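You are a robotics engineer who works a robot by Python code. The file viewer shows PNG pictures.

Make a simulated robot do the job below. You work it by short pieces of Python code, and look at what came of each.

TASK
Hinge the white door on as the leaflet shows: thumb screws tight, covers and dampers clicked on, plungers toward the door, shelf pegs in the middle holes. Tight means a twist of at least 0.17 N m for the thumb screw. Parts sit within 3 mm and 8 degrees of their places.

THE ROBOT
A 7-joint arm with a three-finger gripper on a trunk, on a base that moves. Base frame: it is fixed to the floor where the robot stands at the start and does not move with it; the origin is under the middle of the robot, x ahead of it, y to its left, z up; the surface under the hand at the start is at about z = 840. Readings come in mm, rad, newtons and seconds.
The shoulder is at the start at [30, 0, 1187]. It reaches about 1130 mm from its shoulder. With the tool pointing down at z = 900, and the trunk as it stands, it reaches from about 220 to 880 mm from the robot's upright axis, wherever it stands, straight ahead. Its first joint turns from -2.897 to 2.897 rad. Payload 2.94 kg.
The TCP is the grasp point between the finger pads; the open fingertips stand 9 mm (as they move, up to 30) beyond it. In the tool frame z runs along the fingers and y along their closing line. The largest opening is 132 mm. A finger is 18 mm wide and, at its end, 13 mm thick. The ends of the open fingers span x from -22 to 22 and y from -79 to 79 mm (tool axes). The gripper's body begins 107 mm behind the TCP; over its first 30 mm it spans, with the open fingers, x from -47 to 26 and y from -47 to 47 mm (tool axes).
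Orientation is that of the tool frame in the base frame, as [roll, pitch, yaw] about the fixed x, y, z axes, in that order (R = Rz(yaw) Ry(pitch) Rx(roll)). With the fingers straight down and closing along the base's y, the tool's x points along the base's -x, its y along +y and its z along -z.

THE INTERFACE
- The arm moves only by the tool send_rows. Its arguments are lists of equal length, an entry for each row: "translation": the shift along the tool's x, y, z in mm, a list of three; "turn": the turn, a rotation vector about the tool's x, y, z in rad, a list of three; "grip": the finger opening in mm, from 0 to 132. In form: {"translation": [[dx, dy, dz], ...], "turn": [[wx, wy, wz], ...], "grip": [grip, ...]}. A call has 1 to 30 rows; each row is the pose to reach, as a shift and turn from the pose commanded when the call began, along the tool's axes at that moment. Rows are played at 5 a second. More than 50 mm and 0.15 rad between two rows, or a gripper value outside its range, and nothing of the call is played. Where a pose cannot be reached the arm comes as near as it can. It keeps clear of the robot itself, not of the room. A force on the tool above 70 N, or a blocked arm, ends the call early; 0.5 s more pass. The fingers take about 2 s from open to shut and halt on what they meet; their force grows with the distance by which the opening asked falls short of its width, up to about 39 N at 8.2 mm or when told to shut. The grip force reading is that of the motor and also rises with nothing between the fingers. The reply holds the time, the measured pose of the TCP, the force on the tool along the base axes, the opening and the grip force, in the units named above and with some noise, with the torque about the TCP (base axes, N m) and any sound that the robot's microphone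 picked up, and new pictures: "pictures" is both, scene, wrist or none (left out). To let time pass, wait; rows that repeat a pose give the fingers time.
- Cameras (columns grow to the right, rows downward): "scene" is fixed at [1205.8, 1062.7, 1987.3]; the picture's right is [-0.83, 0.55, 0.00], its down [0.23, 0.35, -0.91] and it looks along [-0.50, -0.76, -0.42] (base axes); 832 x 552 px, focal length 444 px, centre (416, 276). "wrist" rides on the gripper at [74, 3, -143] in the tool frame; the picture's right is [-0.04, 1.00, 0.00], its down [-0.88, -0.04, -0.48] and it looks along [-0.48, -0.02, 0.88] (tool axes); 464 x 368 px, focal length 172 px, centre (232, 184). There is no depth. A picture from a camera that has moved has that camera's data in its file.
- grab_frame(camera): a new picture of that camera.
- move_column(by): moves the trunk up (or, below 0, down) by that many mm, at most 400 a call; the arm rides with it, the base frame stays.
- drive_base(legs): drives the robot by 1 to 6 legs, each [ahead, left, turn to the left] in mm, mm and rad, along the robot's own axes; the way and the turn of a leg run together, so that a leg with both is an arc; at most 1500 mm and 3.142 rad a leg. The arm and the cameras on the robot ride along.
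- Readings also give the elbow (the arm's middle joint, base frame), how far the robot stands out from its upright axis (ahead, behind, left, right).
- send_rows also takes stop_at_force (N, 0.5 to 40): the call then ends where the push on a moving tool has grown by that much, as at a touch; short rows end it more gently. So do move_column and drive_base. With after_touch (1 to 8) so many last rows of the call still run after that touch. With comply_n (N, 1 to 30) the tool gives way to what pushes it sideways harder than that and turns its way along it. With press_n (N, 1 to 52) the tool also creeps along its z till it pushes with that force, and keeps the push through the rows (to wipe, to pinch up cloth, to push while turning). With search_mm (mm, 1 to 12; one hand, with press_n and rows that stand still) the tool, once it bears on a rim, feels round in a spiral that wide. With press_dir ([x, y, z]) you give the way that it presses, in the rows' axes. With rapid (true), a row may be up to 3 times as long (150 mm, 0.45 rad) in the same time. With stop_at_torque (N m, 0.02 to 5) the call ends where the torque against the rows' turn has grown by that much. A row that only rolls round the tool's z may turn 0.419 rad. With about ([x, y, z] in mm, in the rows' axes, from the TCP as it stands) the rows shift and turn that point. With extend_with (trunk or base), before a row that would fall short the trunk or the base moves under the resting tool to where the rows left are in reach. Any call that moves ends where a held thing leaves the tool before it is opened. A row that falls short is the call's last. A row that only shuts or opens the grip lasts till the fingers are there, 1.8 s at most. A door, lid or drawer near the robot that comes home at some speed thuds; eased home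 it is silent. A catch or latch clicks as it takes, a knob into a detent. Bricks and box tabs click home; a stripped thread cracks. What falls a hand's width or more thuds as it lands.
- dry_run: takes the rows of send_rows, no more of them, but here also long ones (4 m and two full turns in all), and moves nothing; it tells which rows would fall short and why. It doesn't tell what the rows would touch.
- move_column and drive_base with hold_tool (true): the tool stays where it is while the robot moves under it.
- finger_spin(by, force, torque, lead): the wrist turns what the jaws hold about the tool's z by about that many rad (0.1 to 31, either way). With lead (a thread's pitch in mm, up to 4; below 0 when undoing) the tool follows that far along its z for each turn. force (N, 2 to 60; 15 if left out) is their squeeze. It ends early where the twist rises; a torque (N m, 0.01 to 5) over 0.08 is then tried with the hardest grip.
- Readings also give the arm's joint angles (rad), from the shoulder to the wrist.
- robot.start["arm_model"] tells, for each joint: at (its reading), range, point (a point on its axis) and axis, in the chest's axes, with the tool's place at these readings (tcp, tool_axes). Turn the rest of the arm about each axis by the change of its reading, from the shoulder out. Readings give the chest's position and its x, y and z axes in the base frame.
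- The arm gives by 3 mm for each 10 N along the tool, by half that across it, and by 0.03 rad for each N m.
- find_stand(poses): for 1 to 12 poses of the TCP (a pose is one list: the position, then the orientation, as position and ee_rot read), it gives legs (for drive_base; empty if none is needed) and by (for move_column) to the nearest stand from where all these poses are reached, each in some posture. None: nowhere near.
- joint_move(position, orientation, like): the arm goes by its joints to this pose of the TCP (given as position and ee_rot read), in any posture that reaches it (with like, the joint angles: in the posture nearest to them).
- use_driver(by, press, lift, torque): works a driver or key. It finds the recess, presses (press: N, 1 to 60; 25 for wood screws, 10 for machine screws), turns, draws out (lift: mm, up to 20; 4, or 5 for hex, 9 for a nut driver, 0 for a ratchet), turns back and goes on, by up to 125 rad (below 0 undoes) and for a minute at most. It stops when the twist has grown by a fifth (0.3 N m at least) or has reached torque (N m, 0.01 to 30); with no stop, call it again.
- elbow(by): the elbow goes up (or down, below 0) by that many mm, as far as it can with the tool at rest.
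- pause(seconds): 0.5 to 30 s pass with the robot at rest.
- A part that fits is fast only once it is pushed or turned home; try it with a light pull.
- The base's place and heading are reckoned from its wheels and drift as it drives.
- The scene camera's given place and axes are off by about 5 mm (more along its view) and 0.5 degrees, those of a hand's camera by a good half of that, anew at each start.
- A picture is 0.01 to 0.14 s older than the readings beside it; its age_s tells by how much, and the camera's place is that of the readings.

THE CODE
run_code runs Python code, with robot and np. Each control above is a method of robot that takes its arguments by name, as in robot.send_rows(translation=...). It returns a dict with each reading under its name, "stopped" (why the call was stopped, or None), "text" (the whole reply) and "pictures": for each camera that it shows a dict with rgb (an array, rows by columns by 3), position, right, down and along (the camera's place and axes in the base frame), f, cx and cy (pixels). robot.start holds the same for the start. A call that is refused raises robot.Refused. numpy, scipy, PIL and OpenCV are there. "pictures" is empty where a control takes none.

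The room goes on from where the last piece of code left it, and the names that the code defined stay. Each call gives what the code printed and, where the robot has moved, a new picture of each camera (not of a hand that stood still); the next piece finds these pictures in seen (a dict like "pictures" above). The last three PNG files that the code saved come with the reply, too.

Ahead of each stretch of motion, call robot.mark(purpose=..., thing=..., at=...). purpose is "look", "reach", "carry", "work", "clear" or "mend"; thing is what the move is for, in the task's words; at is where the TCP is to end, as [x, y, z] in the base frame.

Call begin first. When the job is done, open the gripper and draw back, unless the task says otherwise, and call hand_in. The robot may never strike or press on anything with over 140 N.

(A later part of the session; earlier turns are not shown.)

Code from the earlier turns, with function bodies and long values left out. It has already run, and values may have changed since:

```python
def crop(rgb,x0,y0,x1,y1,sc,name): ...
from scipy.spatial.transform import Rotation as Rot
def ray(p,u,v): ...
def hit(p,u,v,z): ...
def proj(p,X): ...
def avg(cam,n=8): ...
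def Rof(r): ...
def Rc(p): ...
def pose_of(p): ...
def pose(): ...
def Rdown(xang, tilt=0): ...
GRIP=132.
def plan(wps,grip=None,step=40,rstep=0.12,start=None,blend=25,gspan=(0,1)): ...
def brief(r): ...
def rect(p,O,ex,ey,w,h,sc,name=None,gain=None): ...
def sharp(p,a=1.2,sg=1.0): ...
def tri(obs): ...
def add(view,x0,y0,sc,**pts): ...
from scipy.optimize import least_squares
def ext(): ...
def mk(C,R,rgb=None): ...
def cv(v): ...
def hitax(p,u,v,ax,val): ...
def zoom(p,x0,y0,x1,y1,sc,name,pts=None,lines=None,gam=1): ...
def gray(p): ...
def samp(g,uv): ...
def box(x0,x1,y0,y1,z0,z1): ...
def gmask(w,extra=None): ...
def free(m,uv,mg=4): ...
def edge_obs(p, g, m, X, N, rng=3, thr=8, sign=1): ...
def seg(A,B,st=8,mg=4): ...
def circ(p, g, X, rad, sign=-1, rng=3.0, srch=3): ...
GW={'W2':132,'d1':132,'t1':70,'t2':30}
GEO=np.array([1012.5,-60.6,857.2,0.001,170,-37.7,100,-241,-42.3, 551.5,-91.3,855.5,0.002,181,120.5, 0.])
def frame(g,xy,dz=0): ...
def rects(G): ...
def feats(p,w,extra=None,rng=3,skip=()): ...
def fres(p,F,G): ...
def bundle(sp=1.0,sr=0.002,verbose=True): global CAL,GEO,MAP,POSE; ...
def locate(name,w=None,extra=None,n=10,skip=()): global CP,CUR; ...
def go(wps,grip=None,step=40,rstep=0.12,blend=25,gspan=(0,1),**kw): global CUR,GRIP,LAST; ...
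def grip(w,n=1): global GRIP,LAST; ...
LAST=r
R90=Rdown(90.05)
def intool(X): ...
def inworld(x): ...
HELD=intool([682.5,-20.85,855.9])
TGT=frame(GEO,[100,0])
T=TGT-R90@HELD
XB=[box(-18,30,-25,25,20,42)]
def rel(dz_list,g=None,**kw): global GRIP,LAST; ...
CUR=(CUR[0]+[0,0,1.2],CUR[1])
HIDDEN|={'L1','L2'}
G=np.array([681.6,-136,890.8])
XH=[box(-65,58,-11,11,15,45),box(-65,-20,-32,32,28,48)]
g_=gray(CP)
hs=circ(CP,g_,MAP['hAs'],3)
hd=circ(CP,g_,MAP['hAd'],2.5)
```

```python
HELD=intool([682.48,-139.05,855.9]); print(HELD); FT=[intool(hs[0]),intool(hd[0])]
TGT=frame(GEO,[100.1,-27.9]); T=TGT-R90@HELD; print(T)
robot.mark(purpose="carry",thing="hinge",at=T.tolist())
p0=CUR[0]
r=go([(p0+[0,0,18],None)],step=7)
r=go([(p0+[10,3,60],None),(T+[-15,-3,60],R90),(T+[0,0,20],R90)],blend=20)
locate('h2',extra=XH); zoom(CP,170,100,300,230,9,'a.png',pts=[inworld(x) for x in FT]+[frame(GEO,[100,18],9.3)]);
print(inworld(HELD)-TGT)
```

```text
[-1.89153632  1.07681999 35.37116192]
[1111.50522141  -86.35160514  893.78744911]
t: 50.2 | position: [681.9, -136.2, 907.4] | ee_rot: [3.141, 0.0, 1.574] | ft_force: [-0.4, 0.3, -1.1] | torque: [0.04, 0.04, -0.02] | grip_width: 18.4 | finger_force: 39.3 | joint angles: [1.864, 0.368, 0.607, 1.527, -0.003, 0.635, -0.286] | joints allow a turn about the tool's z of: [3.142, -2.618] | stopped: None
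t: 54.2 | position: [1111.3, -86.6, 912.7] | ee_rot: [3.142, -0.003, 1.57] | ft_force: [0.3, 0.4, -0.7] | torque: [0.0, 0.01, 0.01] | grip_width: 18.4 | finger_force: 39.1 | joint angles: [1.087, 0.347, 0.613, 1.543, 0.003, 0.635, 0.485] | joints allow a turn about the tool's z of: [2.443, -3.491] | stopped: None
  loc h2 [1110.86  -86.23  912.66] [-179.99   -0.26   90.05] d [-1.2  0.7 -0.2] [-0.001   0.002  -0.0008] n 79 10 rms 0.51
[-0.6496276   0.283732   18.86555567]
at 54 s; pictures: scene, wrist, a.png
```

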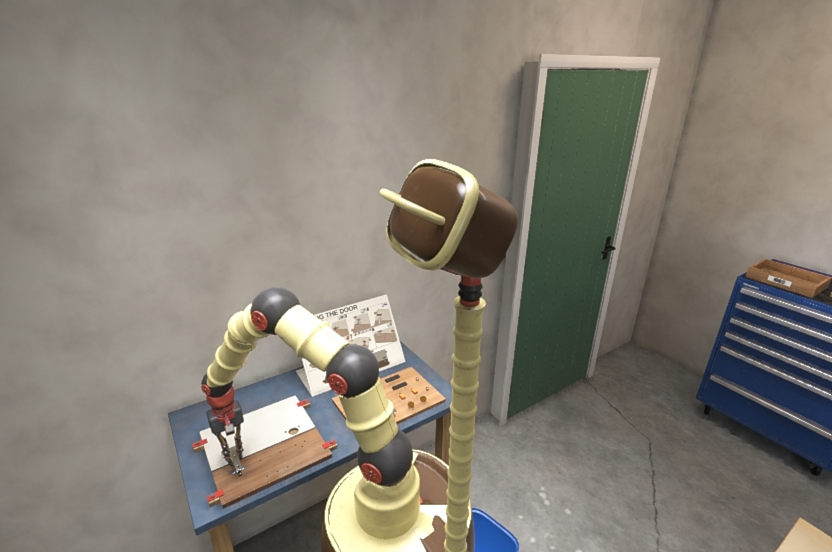

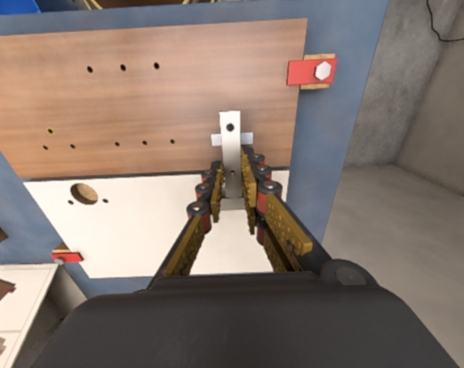

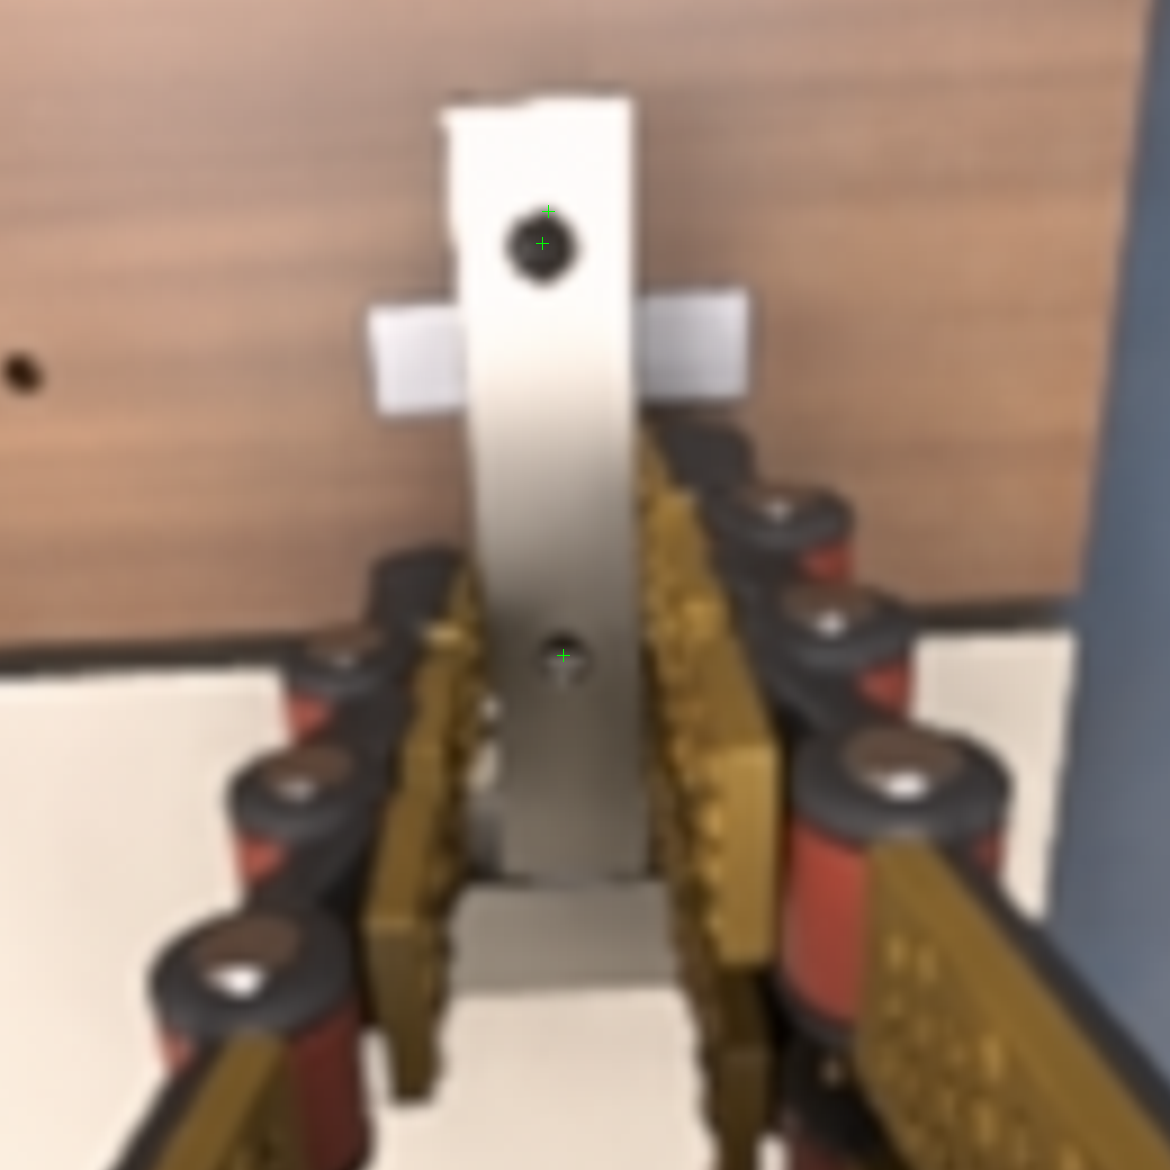

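```python
r=go([(T+[-.1,0,15],R90),(T+[-.1,0,-1.5],R90)],step=2.5,blend=1,stop_at_force=6)
locate('h2b',extra=XH); print(inworld(HELD)-TGT)
zoom(CP,170,100,300,230,9,'a.png',pts=[inworld(x) for x in FT]+[frame(GEO,[100,18],9.3)]);
```

```text
t: 56.1 | position: [1113.4, -86.8, 901.7] | ee_rot: [-3.139, 0.0, 1.568] | ft_force: [0.2, 0.9, 0.4] | torque: [0.05, -0.01, 0.01] | grip_width: 18.4 | finger_force: 39.0 | joint angles: [1.086, 0.363, 0.62, 1.536, -0.003, 0.62, 0.494] | joints allow a turn about the tool's z of: [2.443, -3.491] | stopped in row 7: the force on the tool changed by as much as was asked; the commanded pose now lies on the row's line, as far along as the tool got | stopped: stopped in row 7: the force on the tool changed by as much as was asked; the commanded pose now lies on the row's line, as far along as the tool got
  loc h2b [1112.01  -86.66  902.81] [-179.87   -0.13   89.98] d [-0.7  0.8  0.2] [-0.0009  0.0007 -0.0012] n 74 10 rms 0.45
[ 0.42398159 -0.23122233  9.01956402]
at 56 s; pictures: scene, wrist, a.png
```

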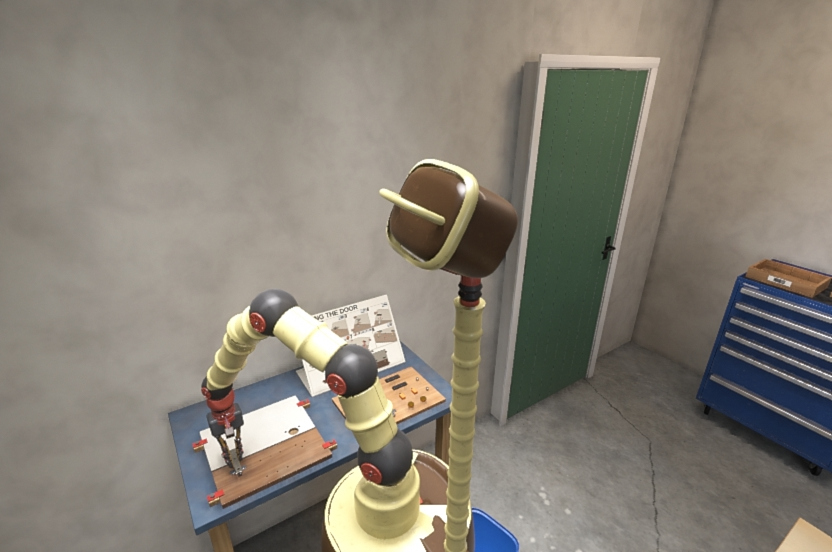

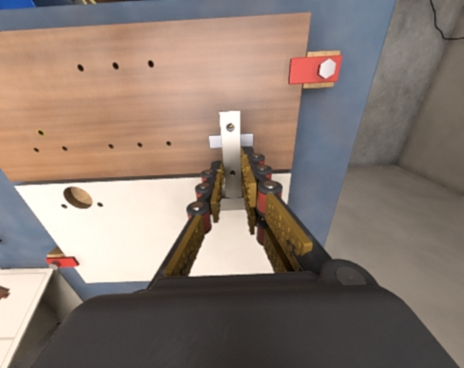

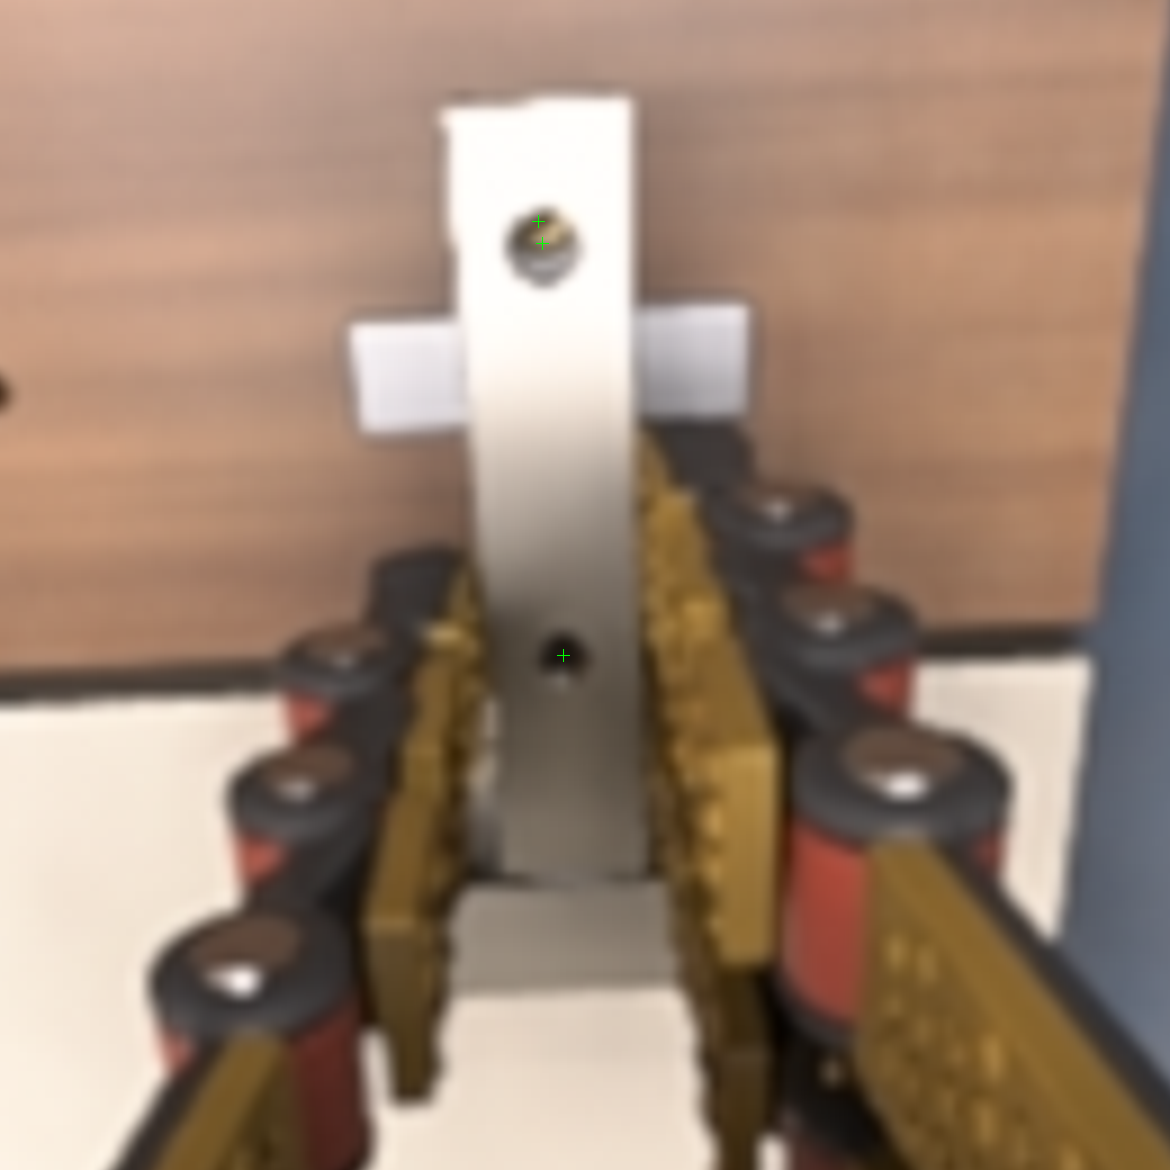

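```python
robot.mark(purpose="work",thing="hinge",at=T.tolist())
r=go([(T+[-.15,0.1,9.2],R90),(T+[-.15,0.1,-2],R90)],step=1.5,blend=.3,stop_at_force=12)
locate('h2b',extra=XH); print(inworld(HELD)-TGT)
zoom(CP,170,100,300,230,9,'a.png',pts=[inworld(x) for x in FT]+[frame(GEO,[100,18],9.3)]);
```

```text
t: 58.6 | position: [1112.1, -86.2, 893.5] | ee_rot: [3.138, 0.001, 1.569] | ft_force: [-0.6, 0.5, 3.0] | torque: [0.03, 0.04, 0.0] | grip_width: 18.4 | finger_force: 38.9 | joint angles: [1.087, 0.372, 0.628, 1.536, 0.003, 0.597, 0.487] | joints allow a turn about the tool's z of: [2.443, -3.491] | stopped: None
  loc h2b [1111.2   -86.01  893.46] [179.77   0.08  89.97] d [-0.7 -0.2  0.3] [-0.0013  0.0024  0.0012] n 70 10 rms 0.48
[-0.16860275  0.29168729 -0.31839411]
at 59 s; pictures: scene, wrist, a.png
```

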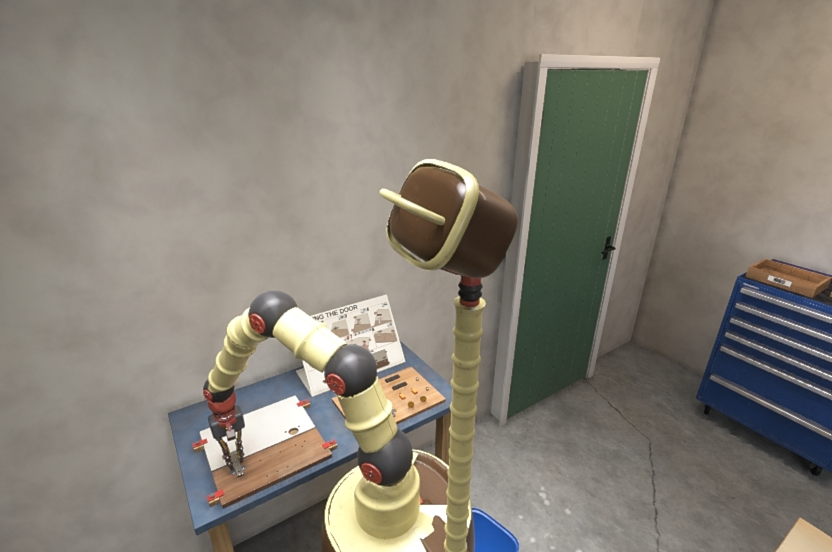

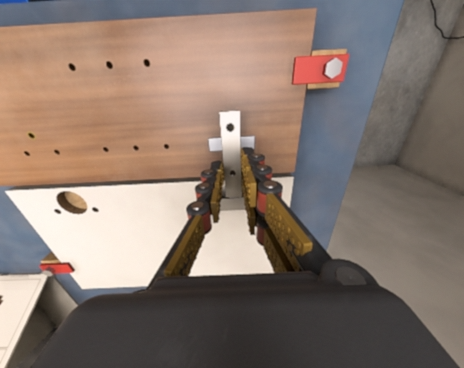

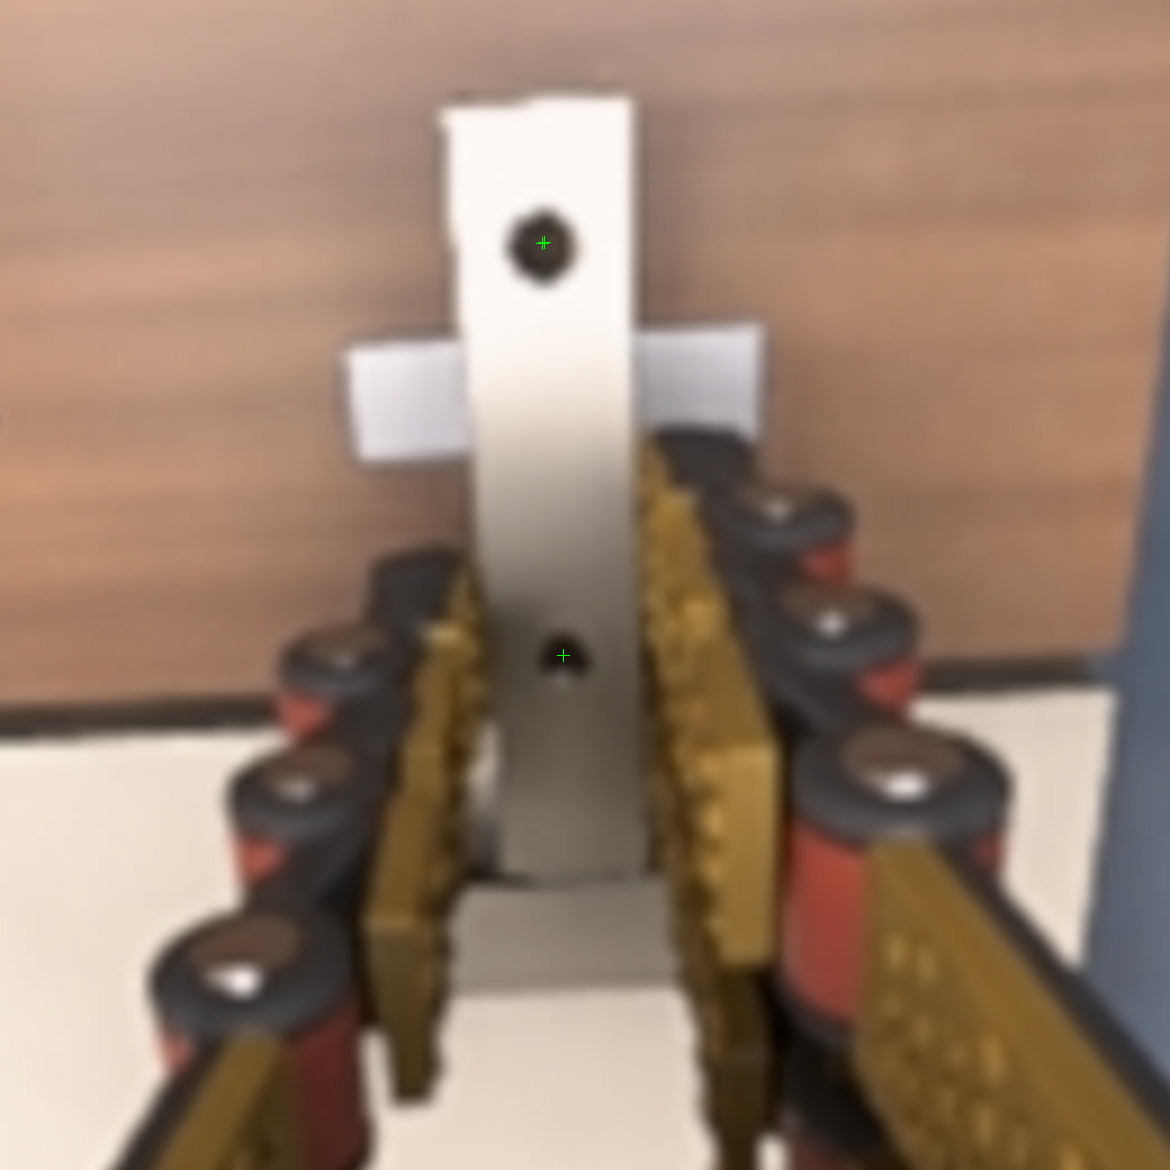

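```python
r=rel([2,3.5],stop_at_force=18)
locate('h2c',extra=XH); print(inworld(HELD)-TGT)
zoom(cv('t3'),0,80,120,220,9,'a.png',gam=.6); zoom(cv('g1'),0,145,130,285,9,'b.png',gam=.6); zoom(cv('t1'),45,70,180,190,9,'c.png',gam=.6);
```

```text
t: 59.2 | position: [1112.2, -86.2, 893.4] | ee_rot: [-3.14, 0.002, 1.568] | ft_force: [-1.6, 0.1, 9.1] | torque: [0.19, 0.23, -0.03] | grip_width: 18.4 | finger_force: 39.1 | joint angles: [1.086, 0.377, 0.627, 1.531, 0.0, 0.602, 0.49] | joints allow a turn about the tool's z of: [2.443, -3.491] | stopped: None
  loc h2c [1111.23  -86.19  893.43] [179.96   0.02  89.94] d [-0.8  0.8  0. ] [0.0001 0.0014 0.0007] n 71 10 rms 0.5
[-0.25083973  0.15009848 -0.35922678]
at 59 s; pictures: scene, wrist, a.png, b.png, c.png
```

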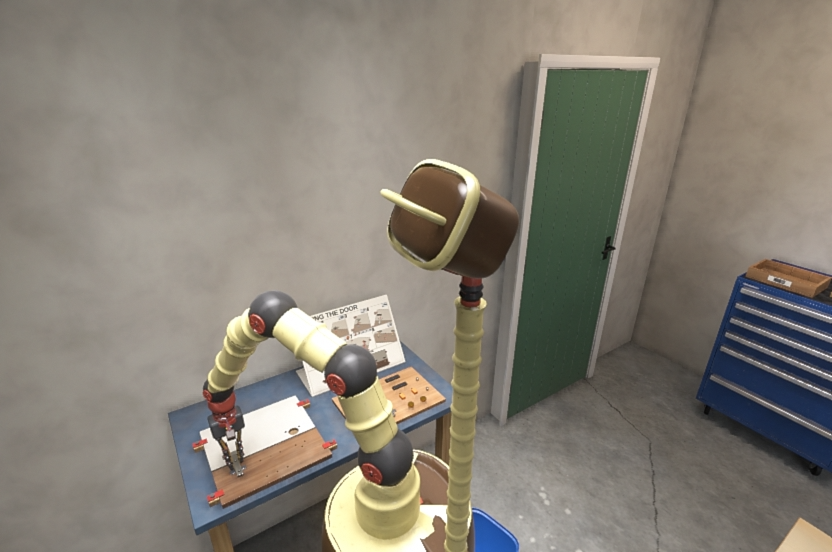

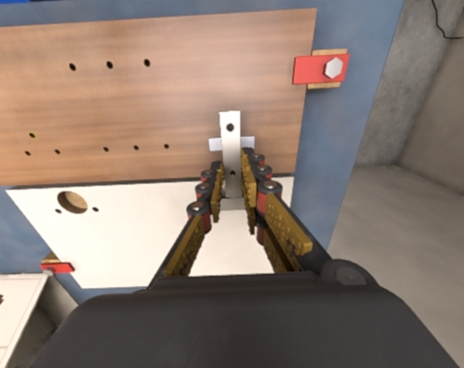

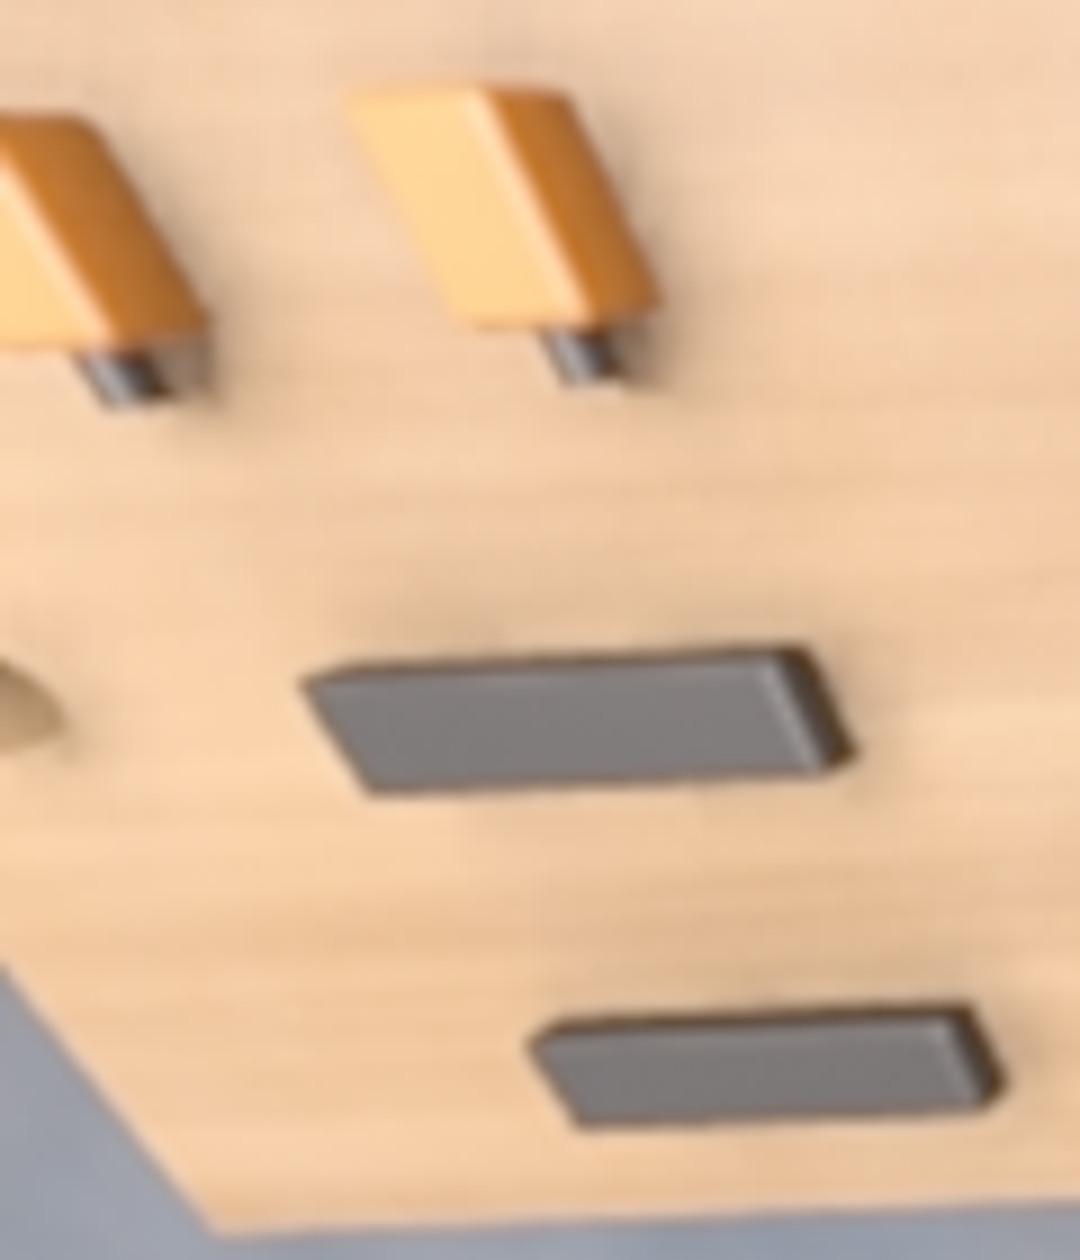

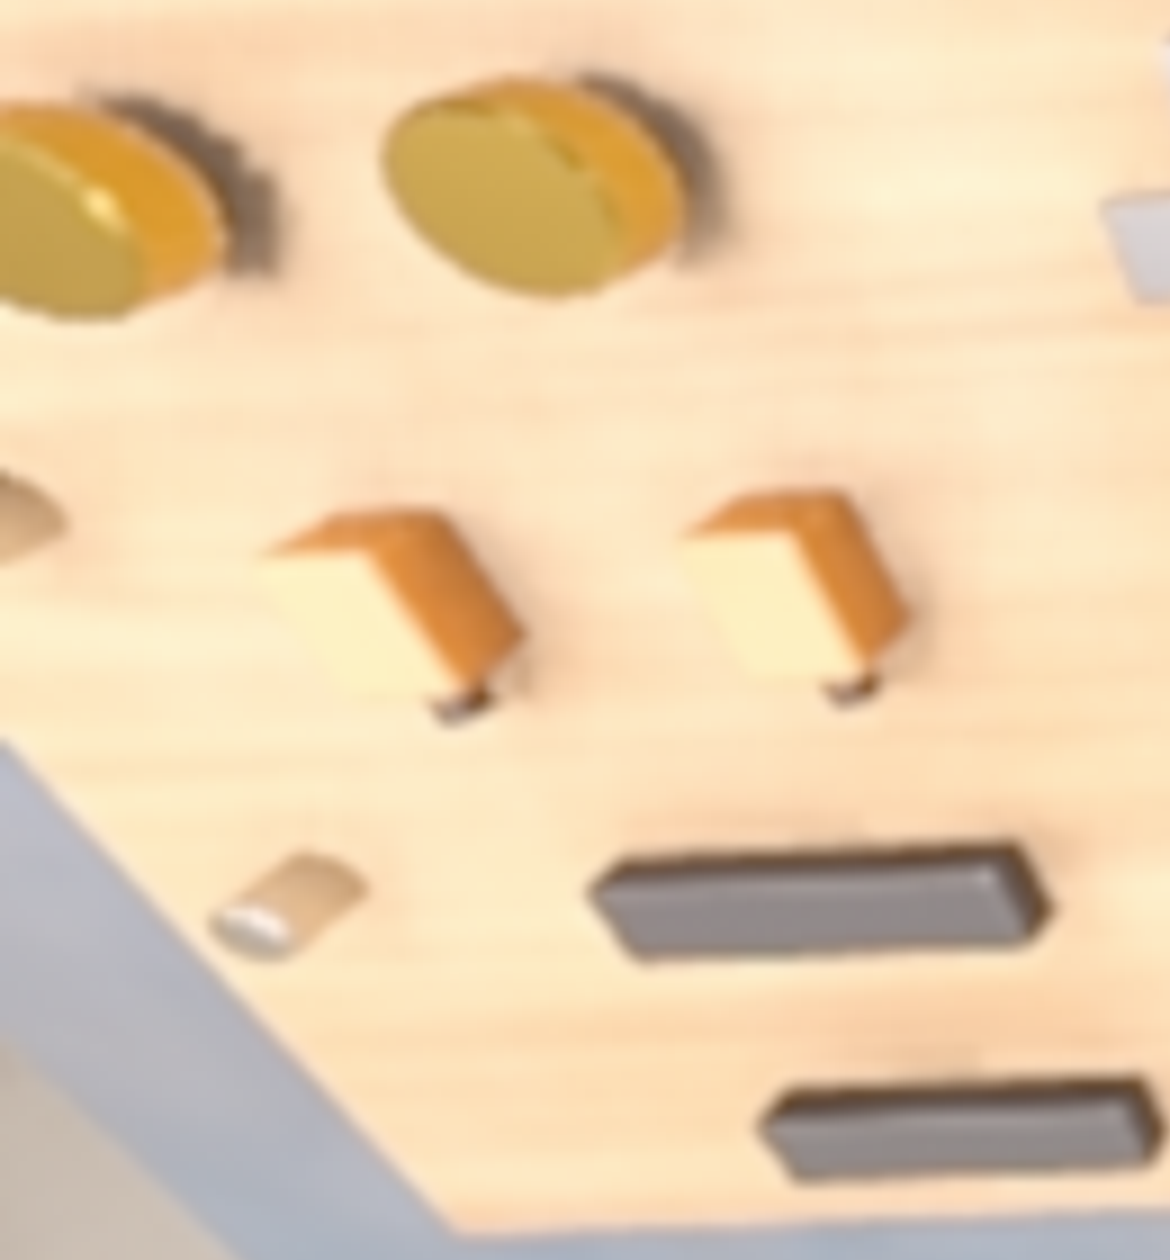

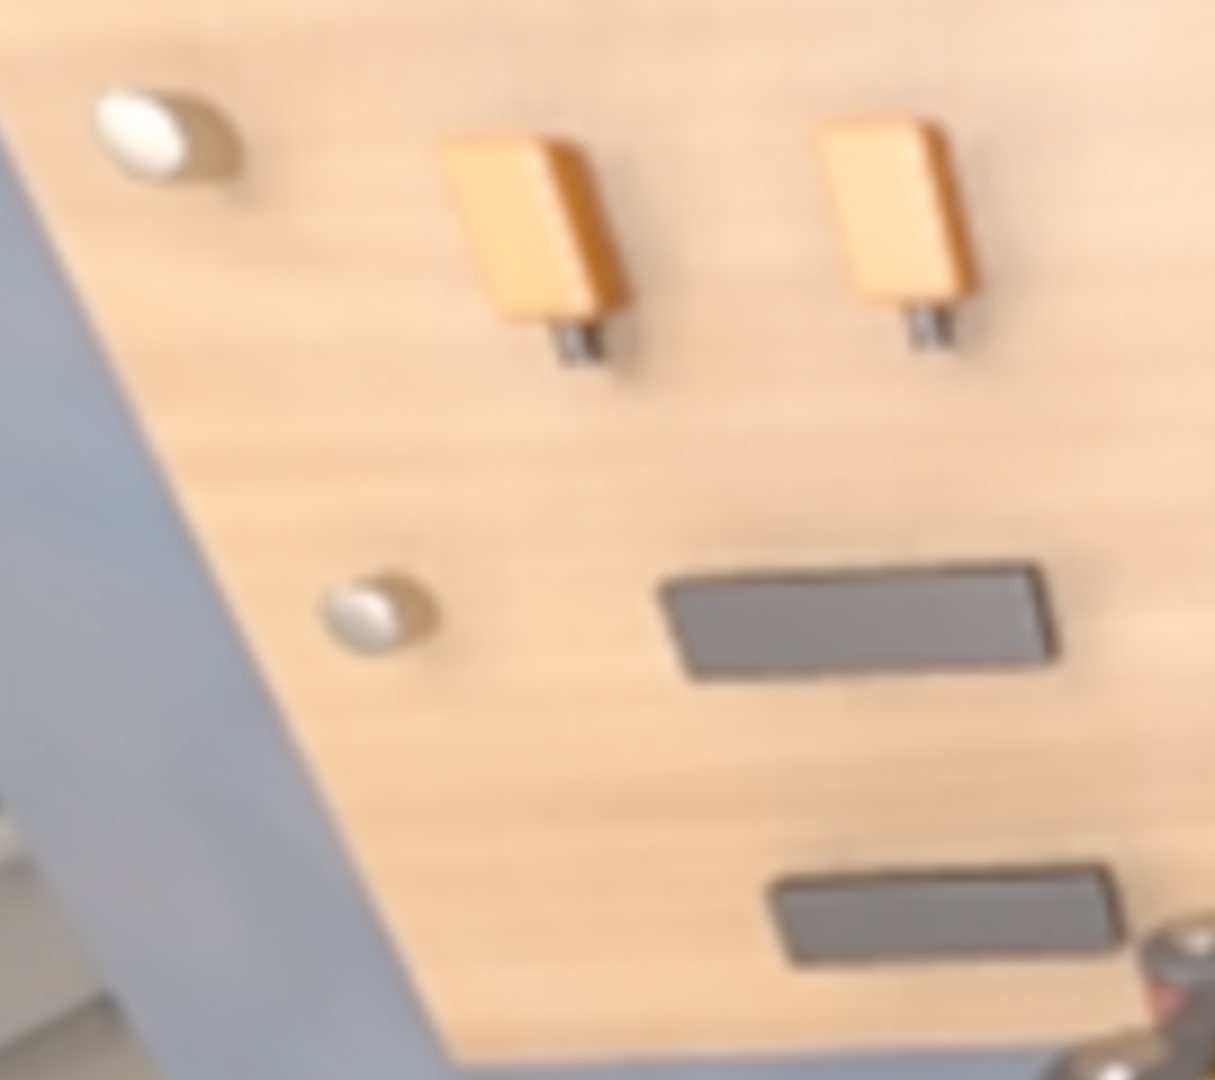

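```python
from scipy.spatial import ConvexHull
def bx(q): # x,y,z0,yaw,L,W,H
    B=box(-q[4]/2,q[4]/2,-q[5]/2,q[5]/2,0,q[6]); return B@Rot.from_euler('z',q[3],degrees=True).as_matrix().T+q[:3]
def cyl(q): # x,y,z0,D,H
    a=np.linspace(0,2*np.pi,40,endpoint=False); c=np.c_[np.cos(a),np.sin(a),0*a]*q[3]/2
    return np.r_[c,c+[0,0,q[4]]]+q[:3]
def sil_obs(p,P,m,rng):
    uv=proj(p,P); h=ConvexHull(uv).vertices; pts=[];ns=[]
    for i,j in zip(h,np.roll(h,-1)):
        d=uv[j]-uv[i]; Ln=np.linalg.norm(d); n=np.array([d[1],-d[0]])/Ln
        ts=[.5] if len(P)>8 and Ln<4 else (np.arange(1.5,Ln-1.4,1.0)/Ln)
        for t in ts: pts.append(uv[i]+t*d); ns.append(n)
    if not pts: return np.zeros((0,2)),np.zeros((0,2))
    pts=np.array(pts);ns=np.array(ns); ok=free(m,pts); pts=pts[ok];ns=ns[ok]
    if not len(pts): return pts,ns
    ds=np.arange(-rng,rng+.01,.1); U=pts[:,None]+ds[None,:,None]*ns[:,None]
    Gd=np.sqrt(sum(np.gradient(samp(p['rgb'][...,c],U),.1,axis=1)**2 for c in range(3)))
    j=Gd.argmax(1); ok=(j>1)&(j<len(ds)-2)&(Gd.max(1)>14)
    return (pts+ds[j][:,None]*ns)[ok],ns[ok]
def fit(shape,q0,sig,views,masks=None,rngs=(3,1.8,1.3)):
    q0=np.array(q0,float);q=q0.copy();sig=np.array(sig,float); cams=[cv(v) if isinstance(v,str) else v for v in views]; ms=masks or [gmask(GW[v]) for v in views]
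    for rng in rngs:
        ob=[sil_obs(p,shape(q),m,rng) for p,m in zip(cams,ms)]
        f=lambda q:np.concatenate([((proj(p,shape(q))@n.T).max(0)-(e*n).sum(1))/.3 for p,(e,n) in zip(cams,ob)]+[(q-q0)/sig])
        o=least_squares(f,q,loss='soft_l1',x_scale='jac'); q=o.x
    print('  fit',q.round(2),[len(e) for e,n in ob],np.sqrt((o.fun**2).mean()).round(2)); return q
ZT=GEO[11]; t1=cv('t1'); vs=['t1','t2','t3','g1','g2c','d1']; PART={}
h1=lambda X,Y,z:hit(t1,45+X/9,70+Y/9,z)[:2]
PART['cA']=fit(bx,[*h1(855,622,862),ZT,0,64,18,7],[5,5,.3,3,5,5,5],vs)
PART['cB']=fit(bx,[*h1(942,917,862),ZT,0,64,18,7],[5,5,.3,3,5,5,5],vs)
PART['dA']=fit(bx,[*h1(888,213,869),ZT,0,15,24,13],[5,5,.3,3,5,5,5],vs)
PART['dB']=fit(bx,[*h1(520,230,869),ZT,0,15,24,13],[5,5,.3,3,5,5,5],vs)
print(tri([(t1,20+535/5,176/5),(cv('g1'),505/9,145+197/9)]),tri([(t1,45+362/9,70+617/9),(cv('g1'),252/9,145+932/9)]))
```

```text
fit [ 482.36 -126.15  857.92    0.97   63.37   16.98    6.05] [95, 93, 129, 105, 145, 58] 0.74
  fit [ 482.38 -181.23  857.56    0.76   62.73   16.48    6.62] [66, 47, 110, 46, 122, 51] 0.56
  fit [507.67 -65.22 856.71   1.13  13.47  23.28  12.41] [49, 32, 61, 44, 73, 22] 1.28
  fit [451.85 -65.59 856.56   2.89  14.6   23.16  12.47] [48, 38, 47, 45, 0, 6] 1.06
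(array([506.68,  -5.5 , 870.49]), [array([0.19, 0.17]), array([-0.28, -0.09])]) (array([ 403.23, -120.2 ,  867.65]), [array([-0.08, -0.03]), array([0.1 , 0.01])])
at 59 s; pictures: none, as the robot has not moved
```

```python
robot.mark(purpose="clear",thing="hinge",at=(T+[-20,-5,50]).tolist())
r=rel([-3,-4.5,-5],[10,24,34])
r=go([(T+[0,0,25],R90),(T+[-25,-25,58],R90)],grip=78,step=30,blend=15)
locate('u2',extra=[]); zoom(CP,180,70,320,210,8,'a.png',pts=[frame(GEO,[100,18],14),frame(GEO,[76,-76],1),frame(GEO,[124,-76],1)])
G=np.array([481.5,-126.1,886.2])
robot.mark(purpose="reach",thing="cover",at=G.tolist())
r=go([(G+[25,0,58],R90),(G+[0,0,20],R90)],blend=25)
locate('t4'); zoom(CP,170,110,300,240,9,'b.png',gam=.7);
```

```text
t: 60.2 | position: [1112.4, -86.7, 893.6] | ee_rot: [3.137, 0.006, 1.569] | ft_force: [-0.5, -0.6, -0.6] | torque: [0.0, 0.02, -0.04] | grip_width: 34.1 | finger_force: 0.0 | joint angles: [1.087, 0.372, 0.63, 1.538, 0.007, 0.593, 0.483] | joints allow a turn about the tool's z of: [2.443, -3.491] | stopped: None
t: 61.3 | position: [1086.8, -112.5, 951.8] | ee_rot: [3.137, 0.006, 1.57] | ft_force: [-0.5, -0.1, 0.1] | torque: [-0.01, 0.01, 0.0] | grip_width: 77.5 | finger_force: 0.0 | joint angles: [1.148, 0.314, 0.578, 1.536, 0.007, 0.703, 0.424] | joints allow a turn about the tool's z of: [2.443, -3.316] | stopped: None
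  loc u2 [1085.88 -111.33  952.07] [179.58   0.27  90.01] d [-0.3  1.  -0.1] [ 0.0006  0.0009 -0.    ] n 100 11 rms 0.54
t: 66.0 | position: [483.4, -128.8, 908.9] | ee_rot: [-3.138, 0.0, 1.573] | ft_force: [-0.7, -1.0, -0.6] | torque: [-0.01, -0.03, 0.0] | grip_width: 77.5 | finger_force: 0.1 | joint angles: [2.164, 0.539, 0.524, 1.312, -0.007, 0.761, -0.585] | joints allow a turn about the tool's z of: [3.491, -2.269] | stopped: None
  loc t4 [ 481.23 -128.71  910.05] [-179.88   -0.13   90.11] d [-1.9 -0.4 -0.5] [-0.0008 -0.0002  0.0005] n 42 0 rms 0.4
at 66 s; pictures: scene, wrist, a.png, b.png
```

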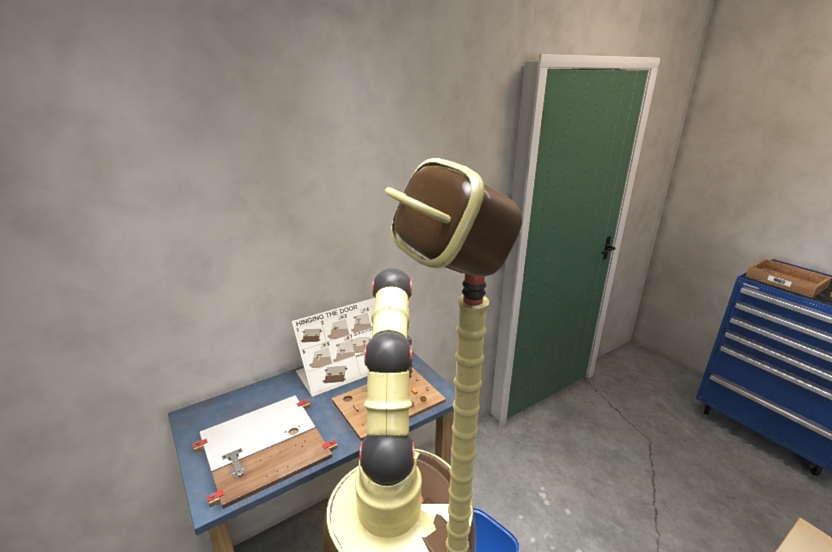

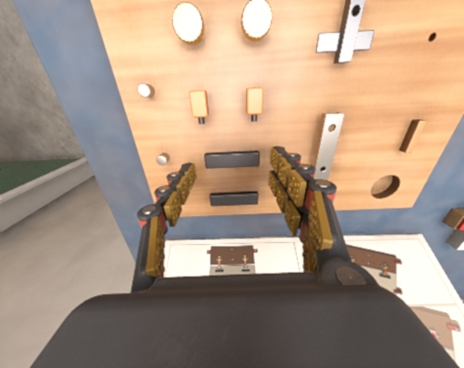

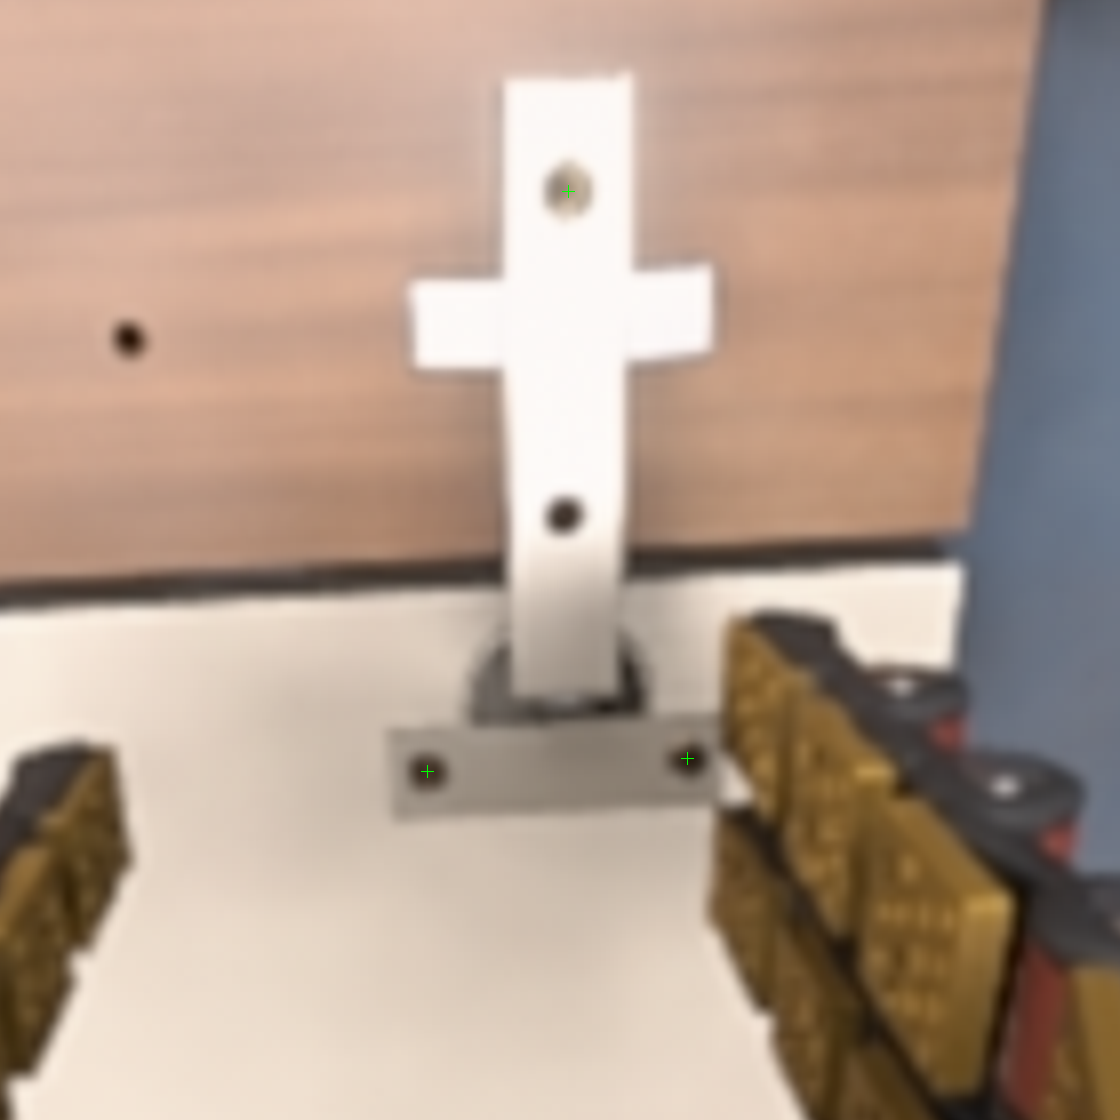

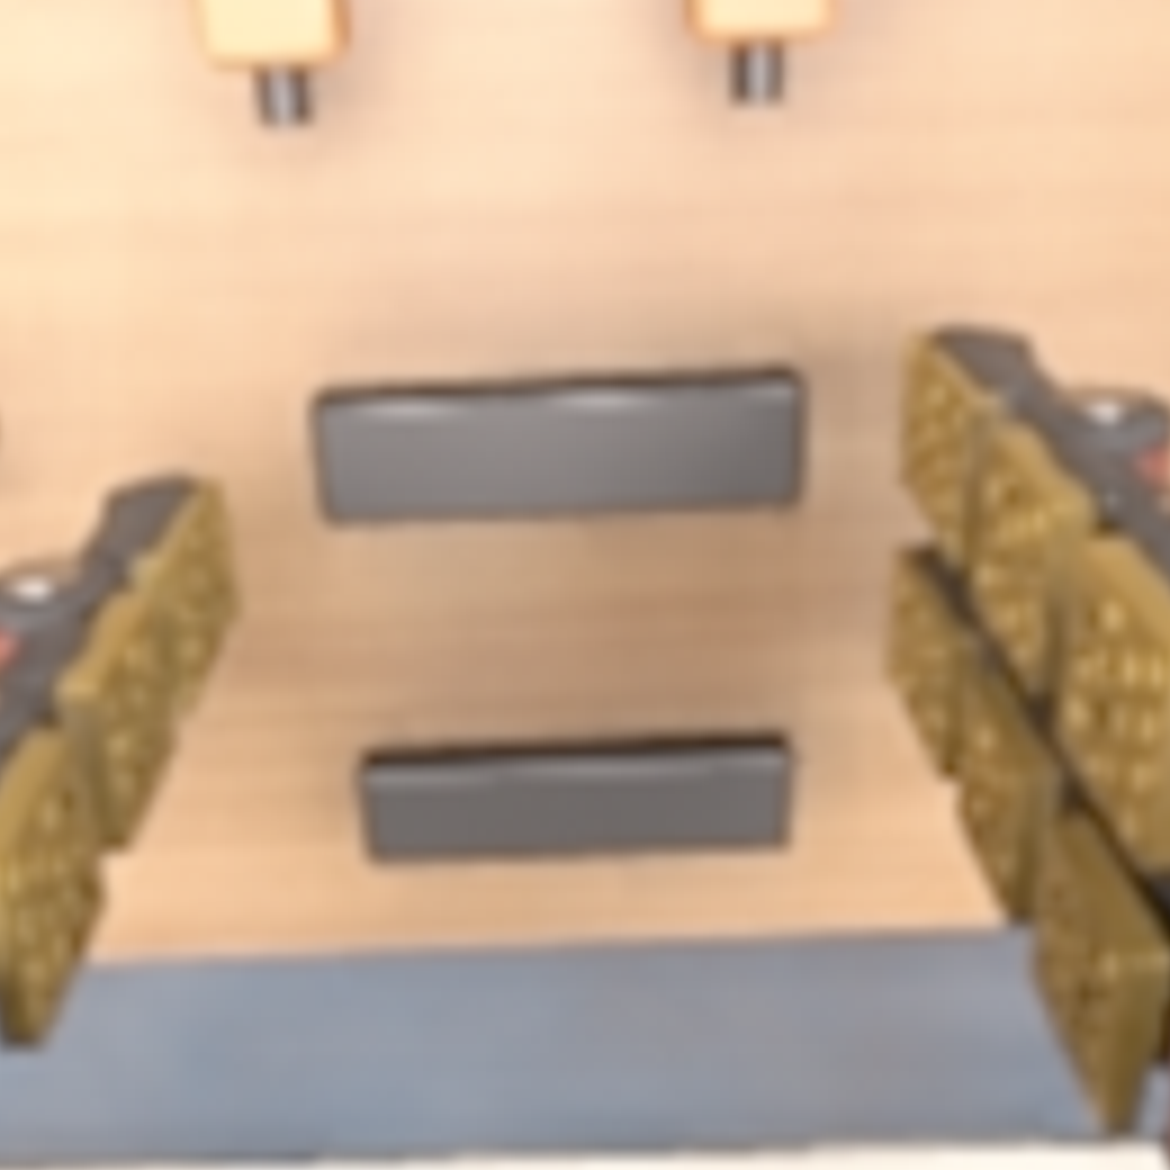

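```python
HIDDEN|={'Ld1','Ld2'}
vs=['t1','t2','t3','g1','g2c','t4']
for k in ['cA','cB']: PART[k]=fit(bx,PART[k],[5,5,1,3,5,5,5],vs)
for k in ['cA','cB']: fit(bx,PART[k],[5,5,.01,3,.3,.3,.01],['t4'])
for k in ['dA','dB']: PART[k]=fit(bx,PART[k],[5,5,.3,3,5,5,5],vs)
PART['sA']=fit(cyl,[506.7,-5.5,858,26,12],[5,5,5,5,5],vs)
PART['sB']=fit(cyl,[*hit(t1,20+296/5,186/5,870.5)[:2],858,26,12],[5,5,5,5,5],vs)
PART['gA']=fit(cyl,[403,-120.3,856,11,12],[5,5,.5,5,5],vs)
PART['gB']=fit(cyl,[*h1(142,135,868),856,11,12],[5,5,.5,5,5],vs)
def outline(p,P): return P[ConvexHull(proj(p,P)).vertices]
shp=lambda k:(bx if k[0] in 'cd' else cyl)(PART[k])
zoom(CP,125,0,290,180,8,'a.png',lines=[outline(CP,shp(k)) for k in PART]);
p=cv('t2'); zoom(p,10,135,150,265,9,'b.png',lines=[outline(p,shp(k)) for k in PART]);
p=cv('u2'); g_=gray(p)
for xy,z,r_ in [([100,18],14,3),([100,-28],14,2.5),([76,-76],1,3),([124,-76],1,3)]: print(circ(p,g_,frame(GEO,xy,z),r_)[0]-frame(GEO,xy,z))
print(hit(p,180+565/8,70+697/8,GEO[2]+14)-frame(GEO,[100,0]),hit(p,180+390/8,70+731/8,GEO[2]+1)-frame(GEO,[100,0]),hit(p,180+394/8,70+820/8,GEO[2]+1)-frame(GEO,[100,0]))
```

```text
fit [ 482.22 -126.25  857.98    1.27   63.79   17.34    5.75] [96, 93, 130, 106, 147, 127] 0.98
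  fit [ 482.2  -181.35  857.51    1.21   63.06   16.7     6.42] [66, 48, 110, 48, 122, 106] 0.74
  fit [ 482.2  -126.52  857.98    2.24   63.83   17.33    5.75] [127] 1.45
  fit [ 482.15 -181.49  857.51    1.5    63.13   16.68    6.42] [106] 0.89
  fit [507.13 -65.42 856.03   1.09  13.35  22.94  11.73] [48, 31, 59, 45, 65, 65] 1.29
  fit [452.02 -65.65 856.     2.8   12.97  22.76  13.77] [48, 38, 45, 43, 0, 65] 1.44
  fit [507.04  -6.28 855.79  23.48  15.61] [34, 47, 48, 57, 13, 30] 1.75
  fit [452.12  -6.41 856.05  23.39  15.77] [47, 58, 0, 39, 0, 34] 1.71
  fit [ 401.86 -121.53  856.05   11.4    11.31] [44, 52, 13, 56, 0, 38] 0.83
  fit [402.26 -51.26 856.16  11.1   11.49] [38, 54, 0, 14, 0, 43] 0.93
[-0.11436611  0.08505687  0.        ]
[-0.31418047  0.1669708   0.        ]
[ 0.07015832 -0.11665681  0.        ]
[ 0.47891855 -0.46888072  0.        ]
[ -0.04112109 -58.11904284  14.        ] [-30.31999572 -67.7309558    1.        ] [-30.5529828  -85.50888319   1.        ]
at 66 s; pictures: a.png, b.png
```

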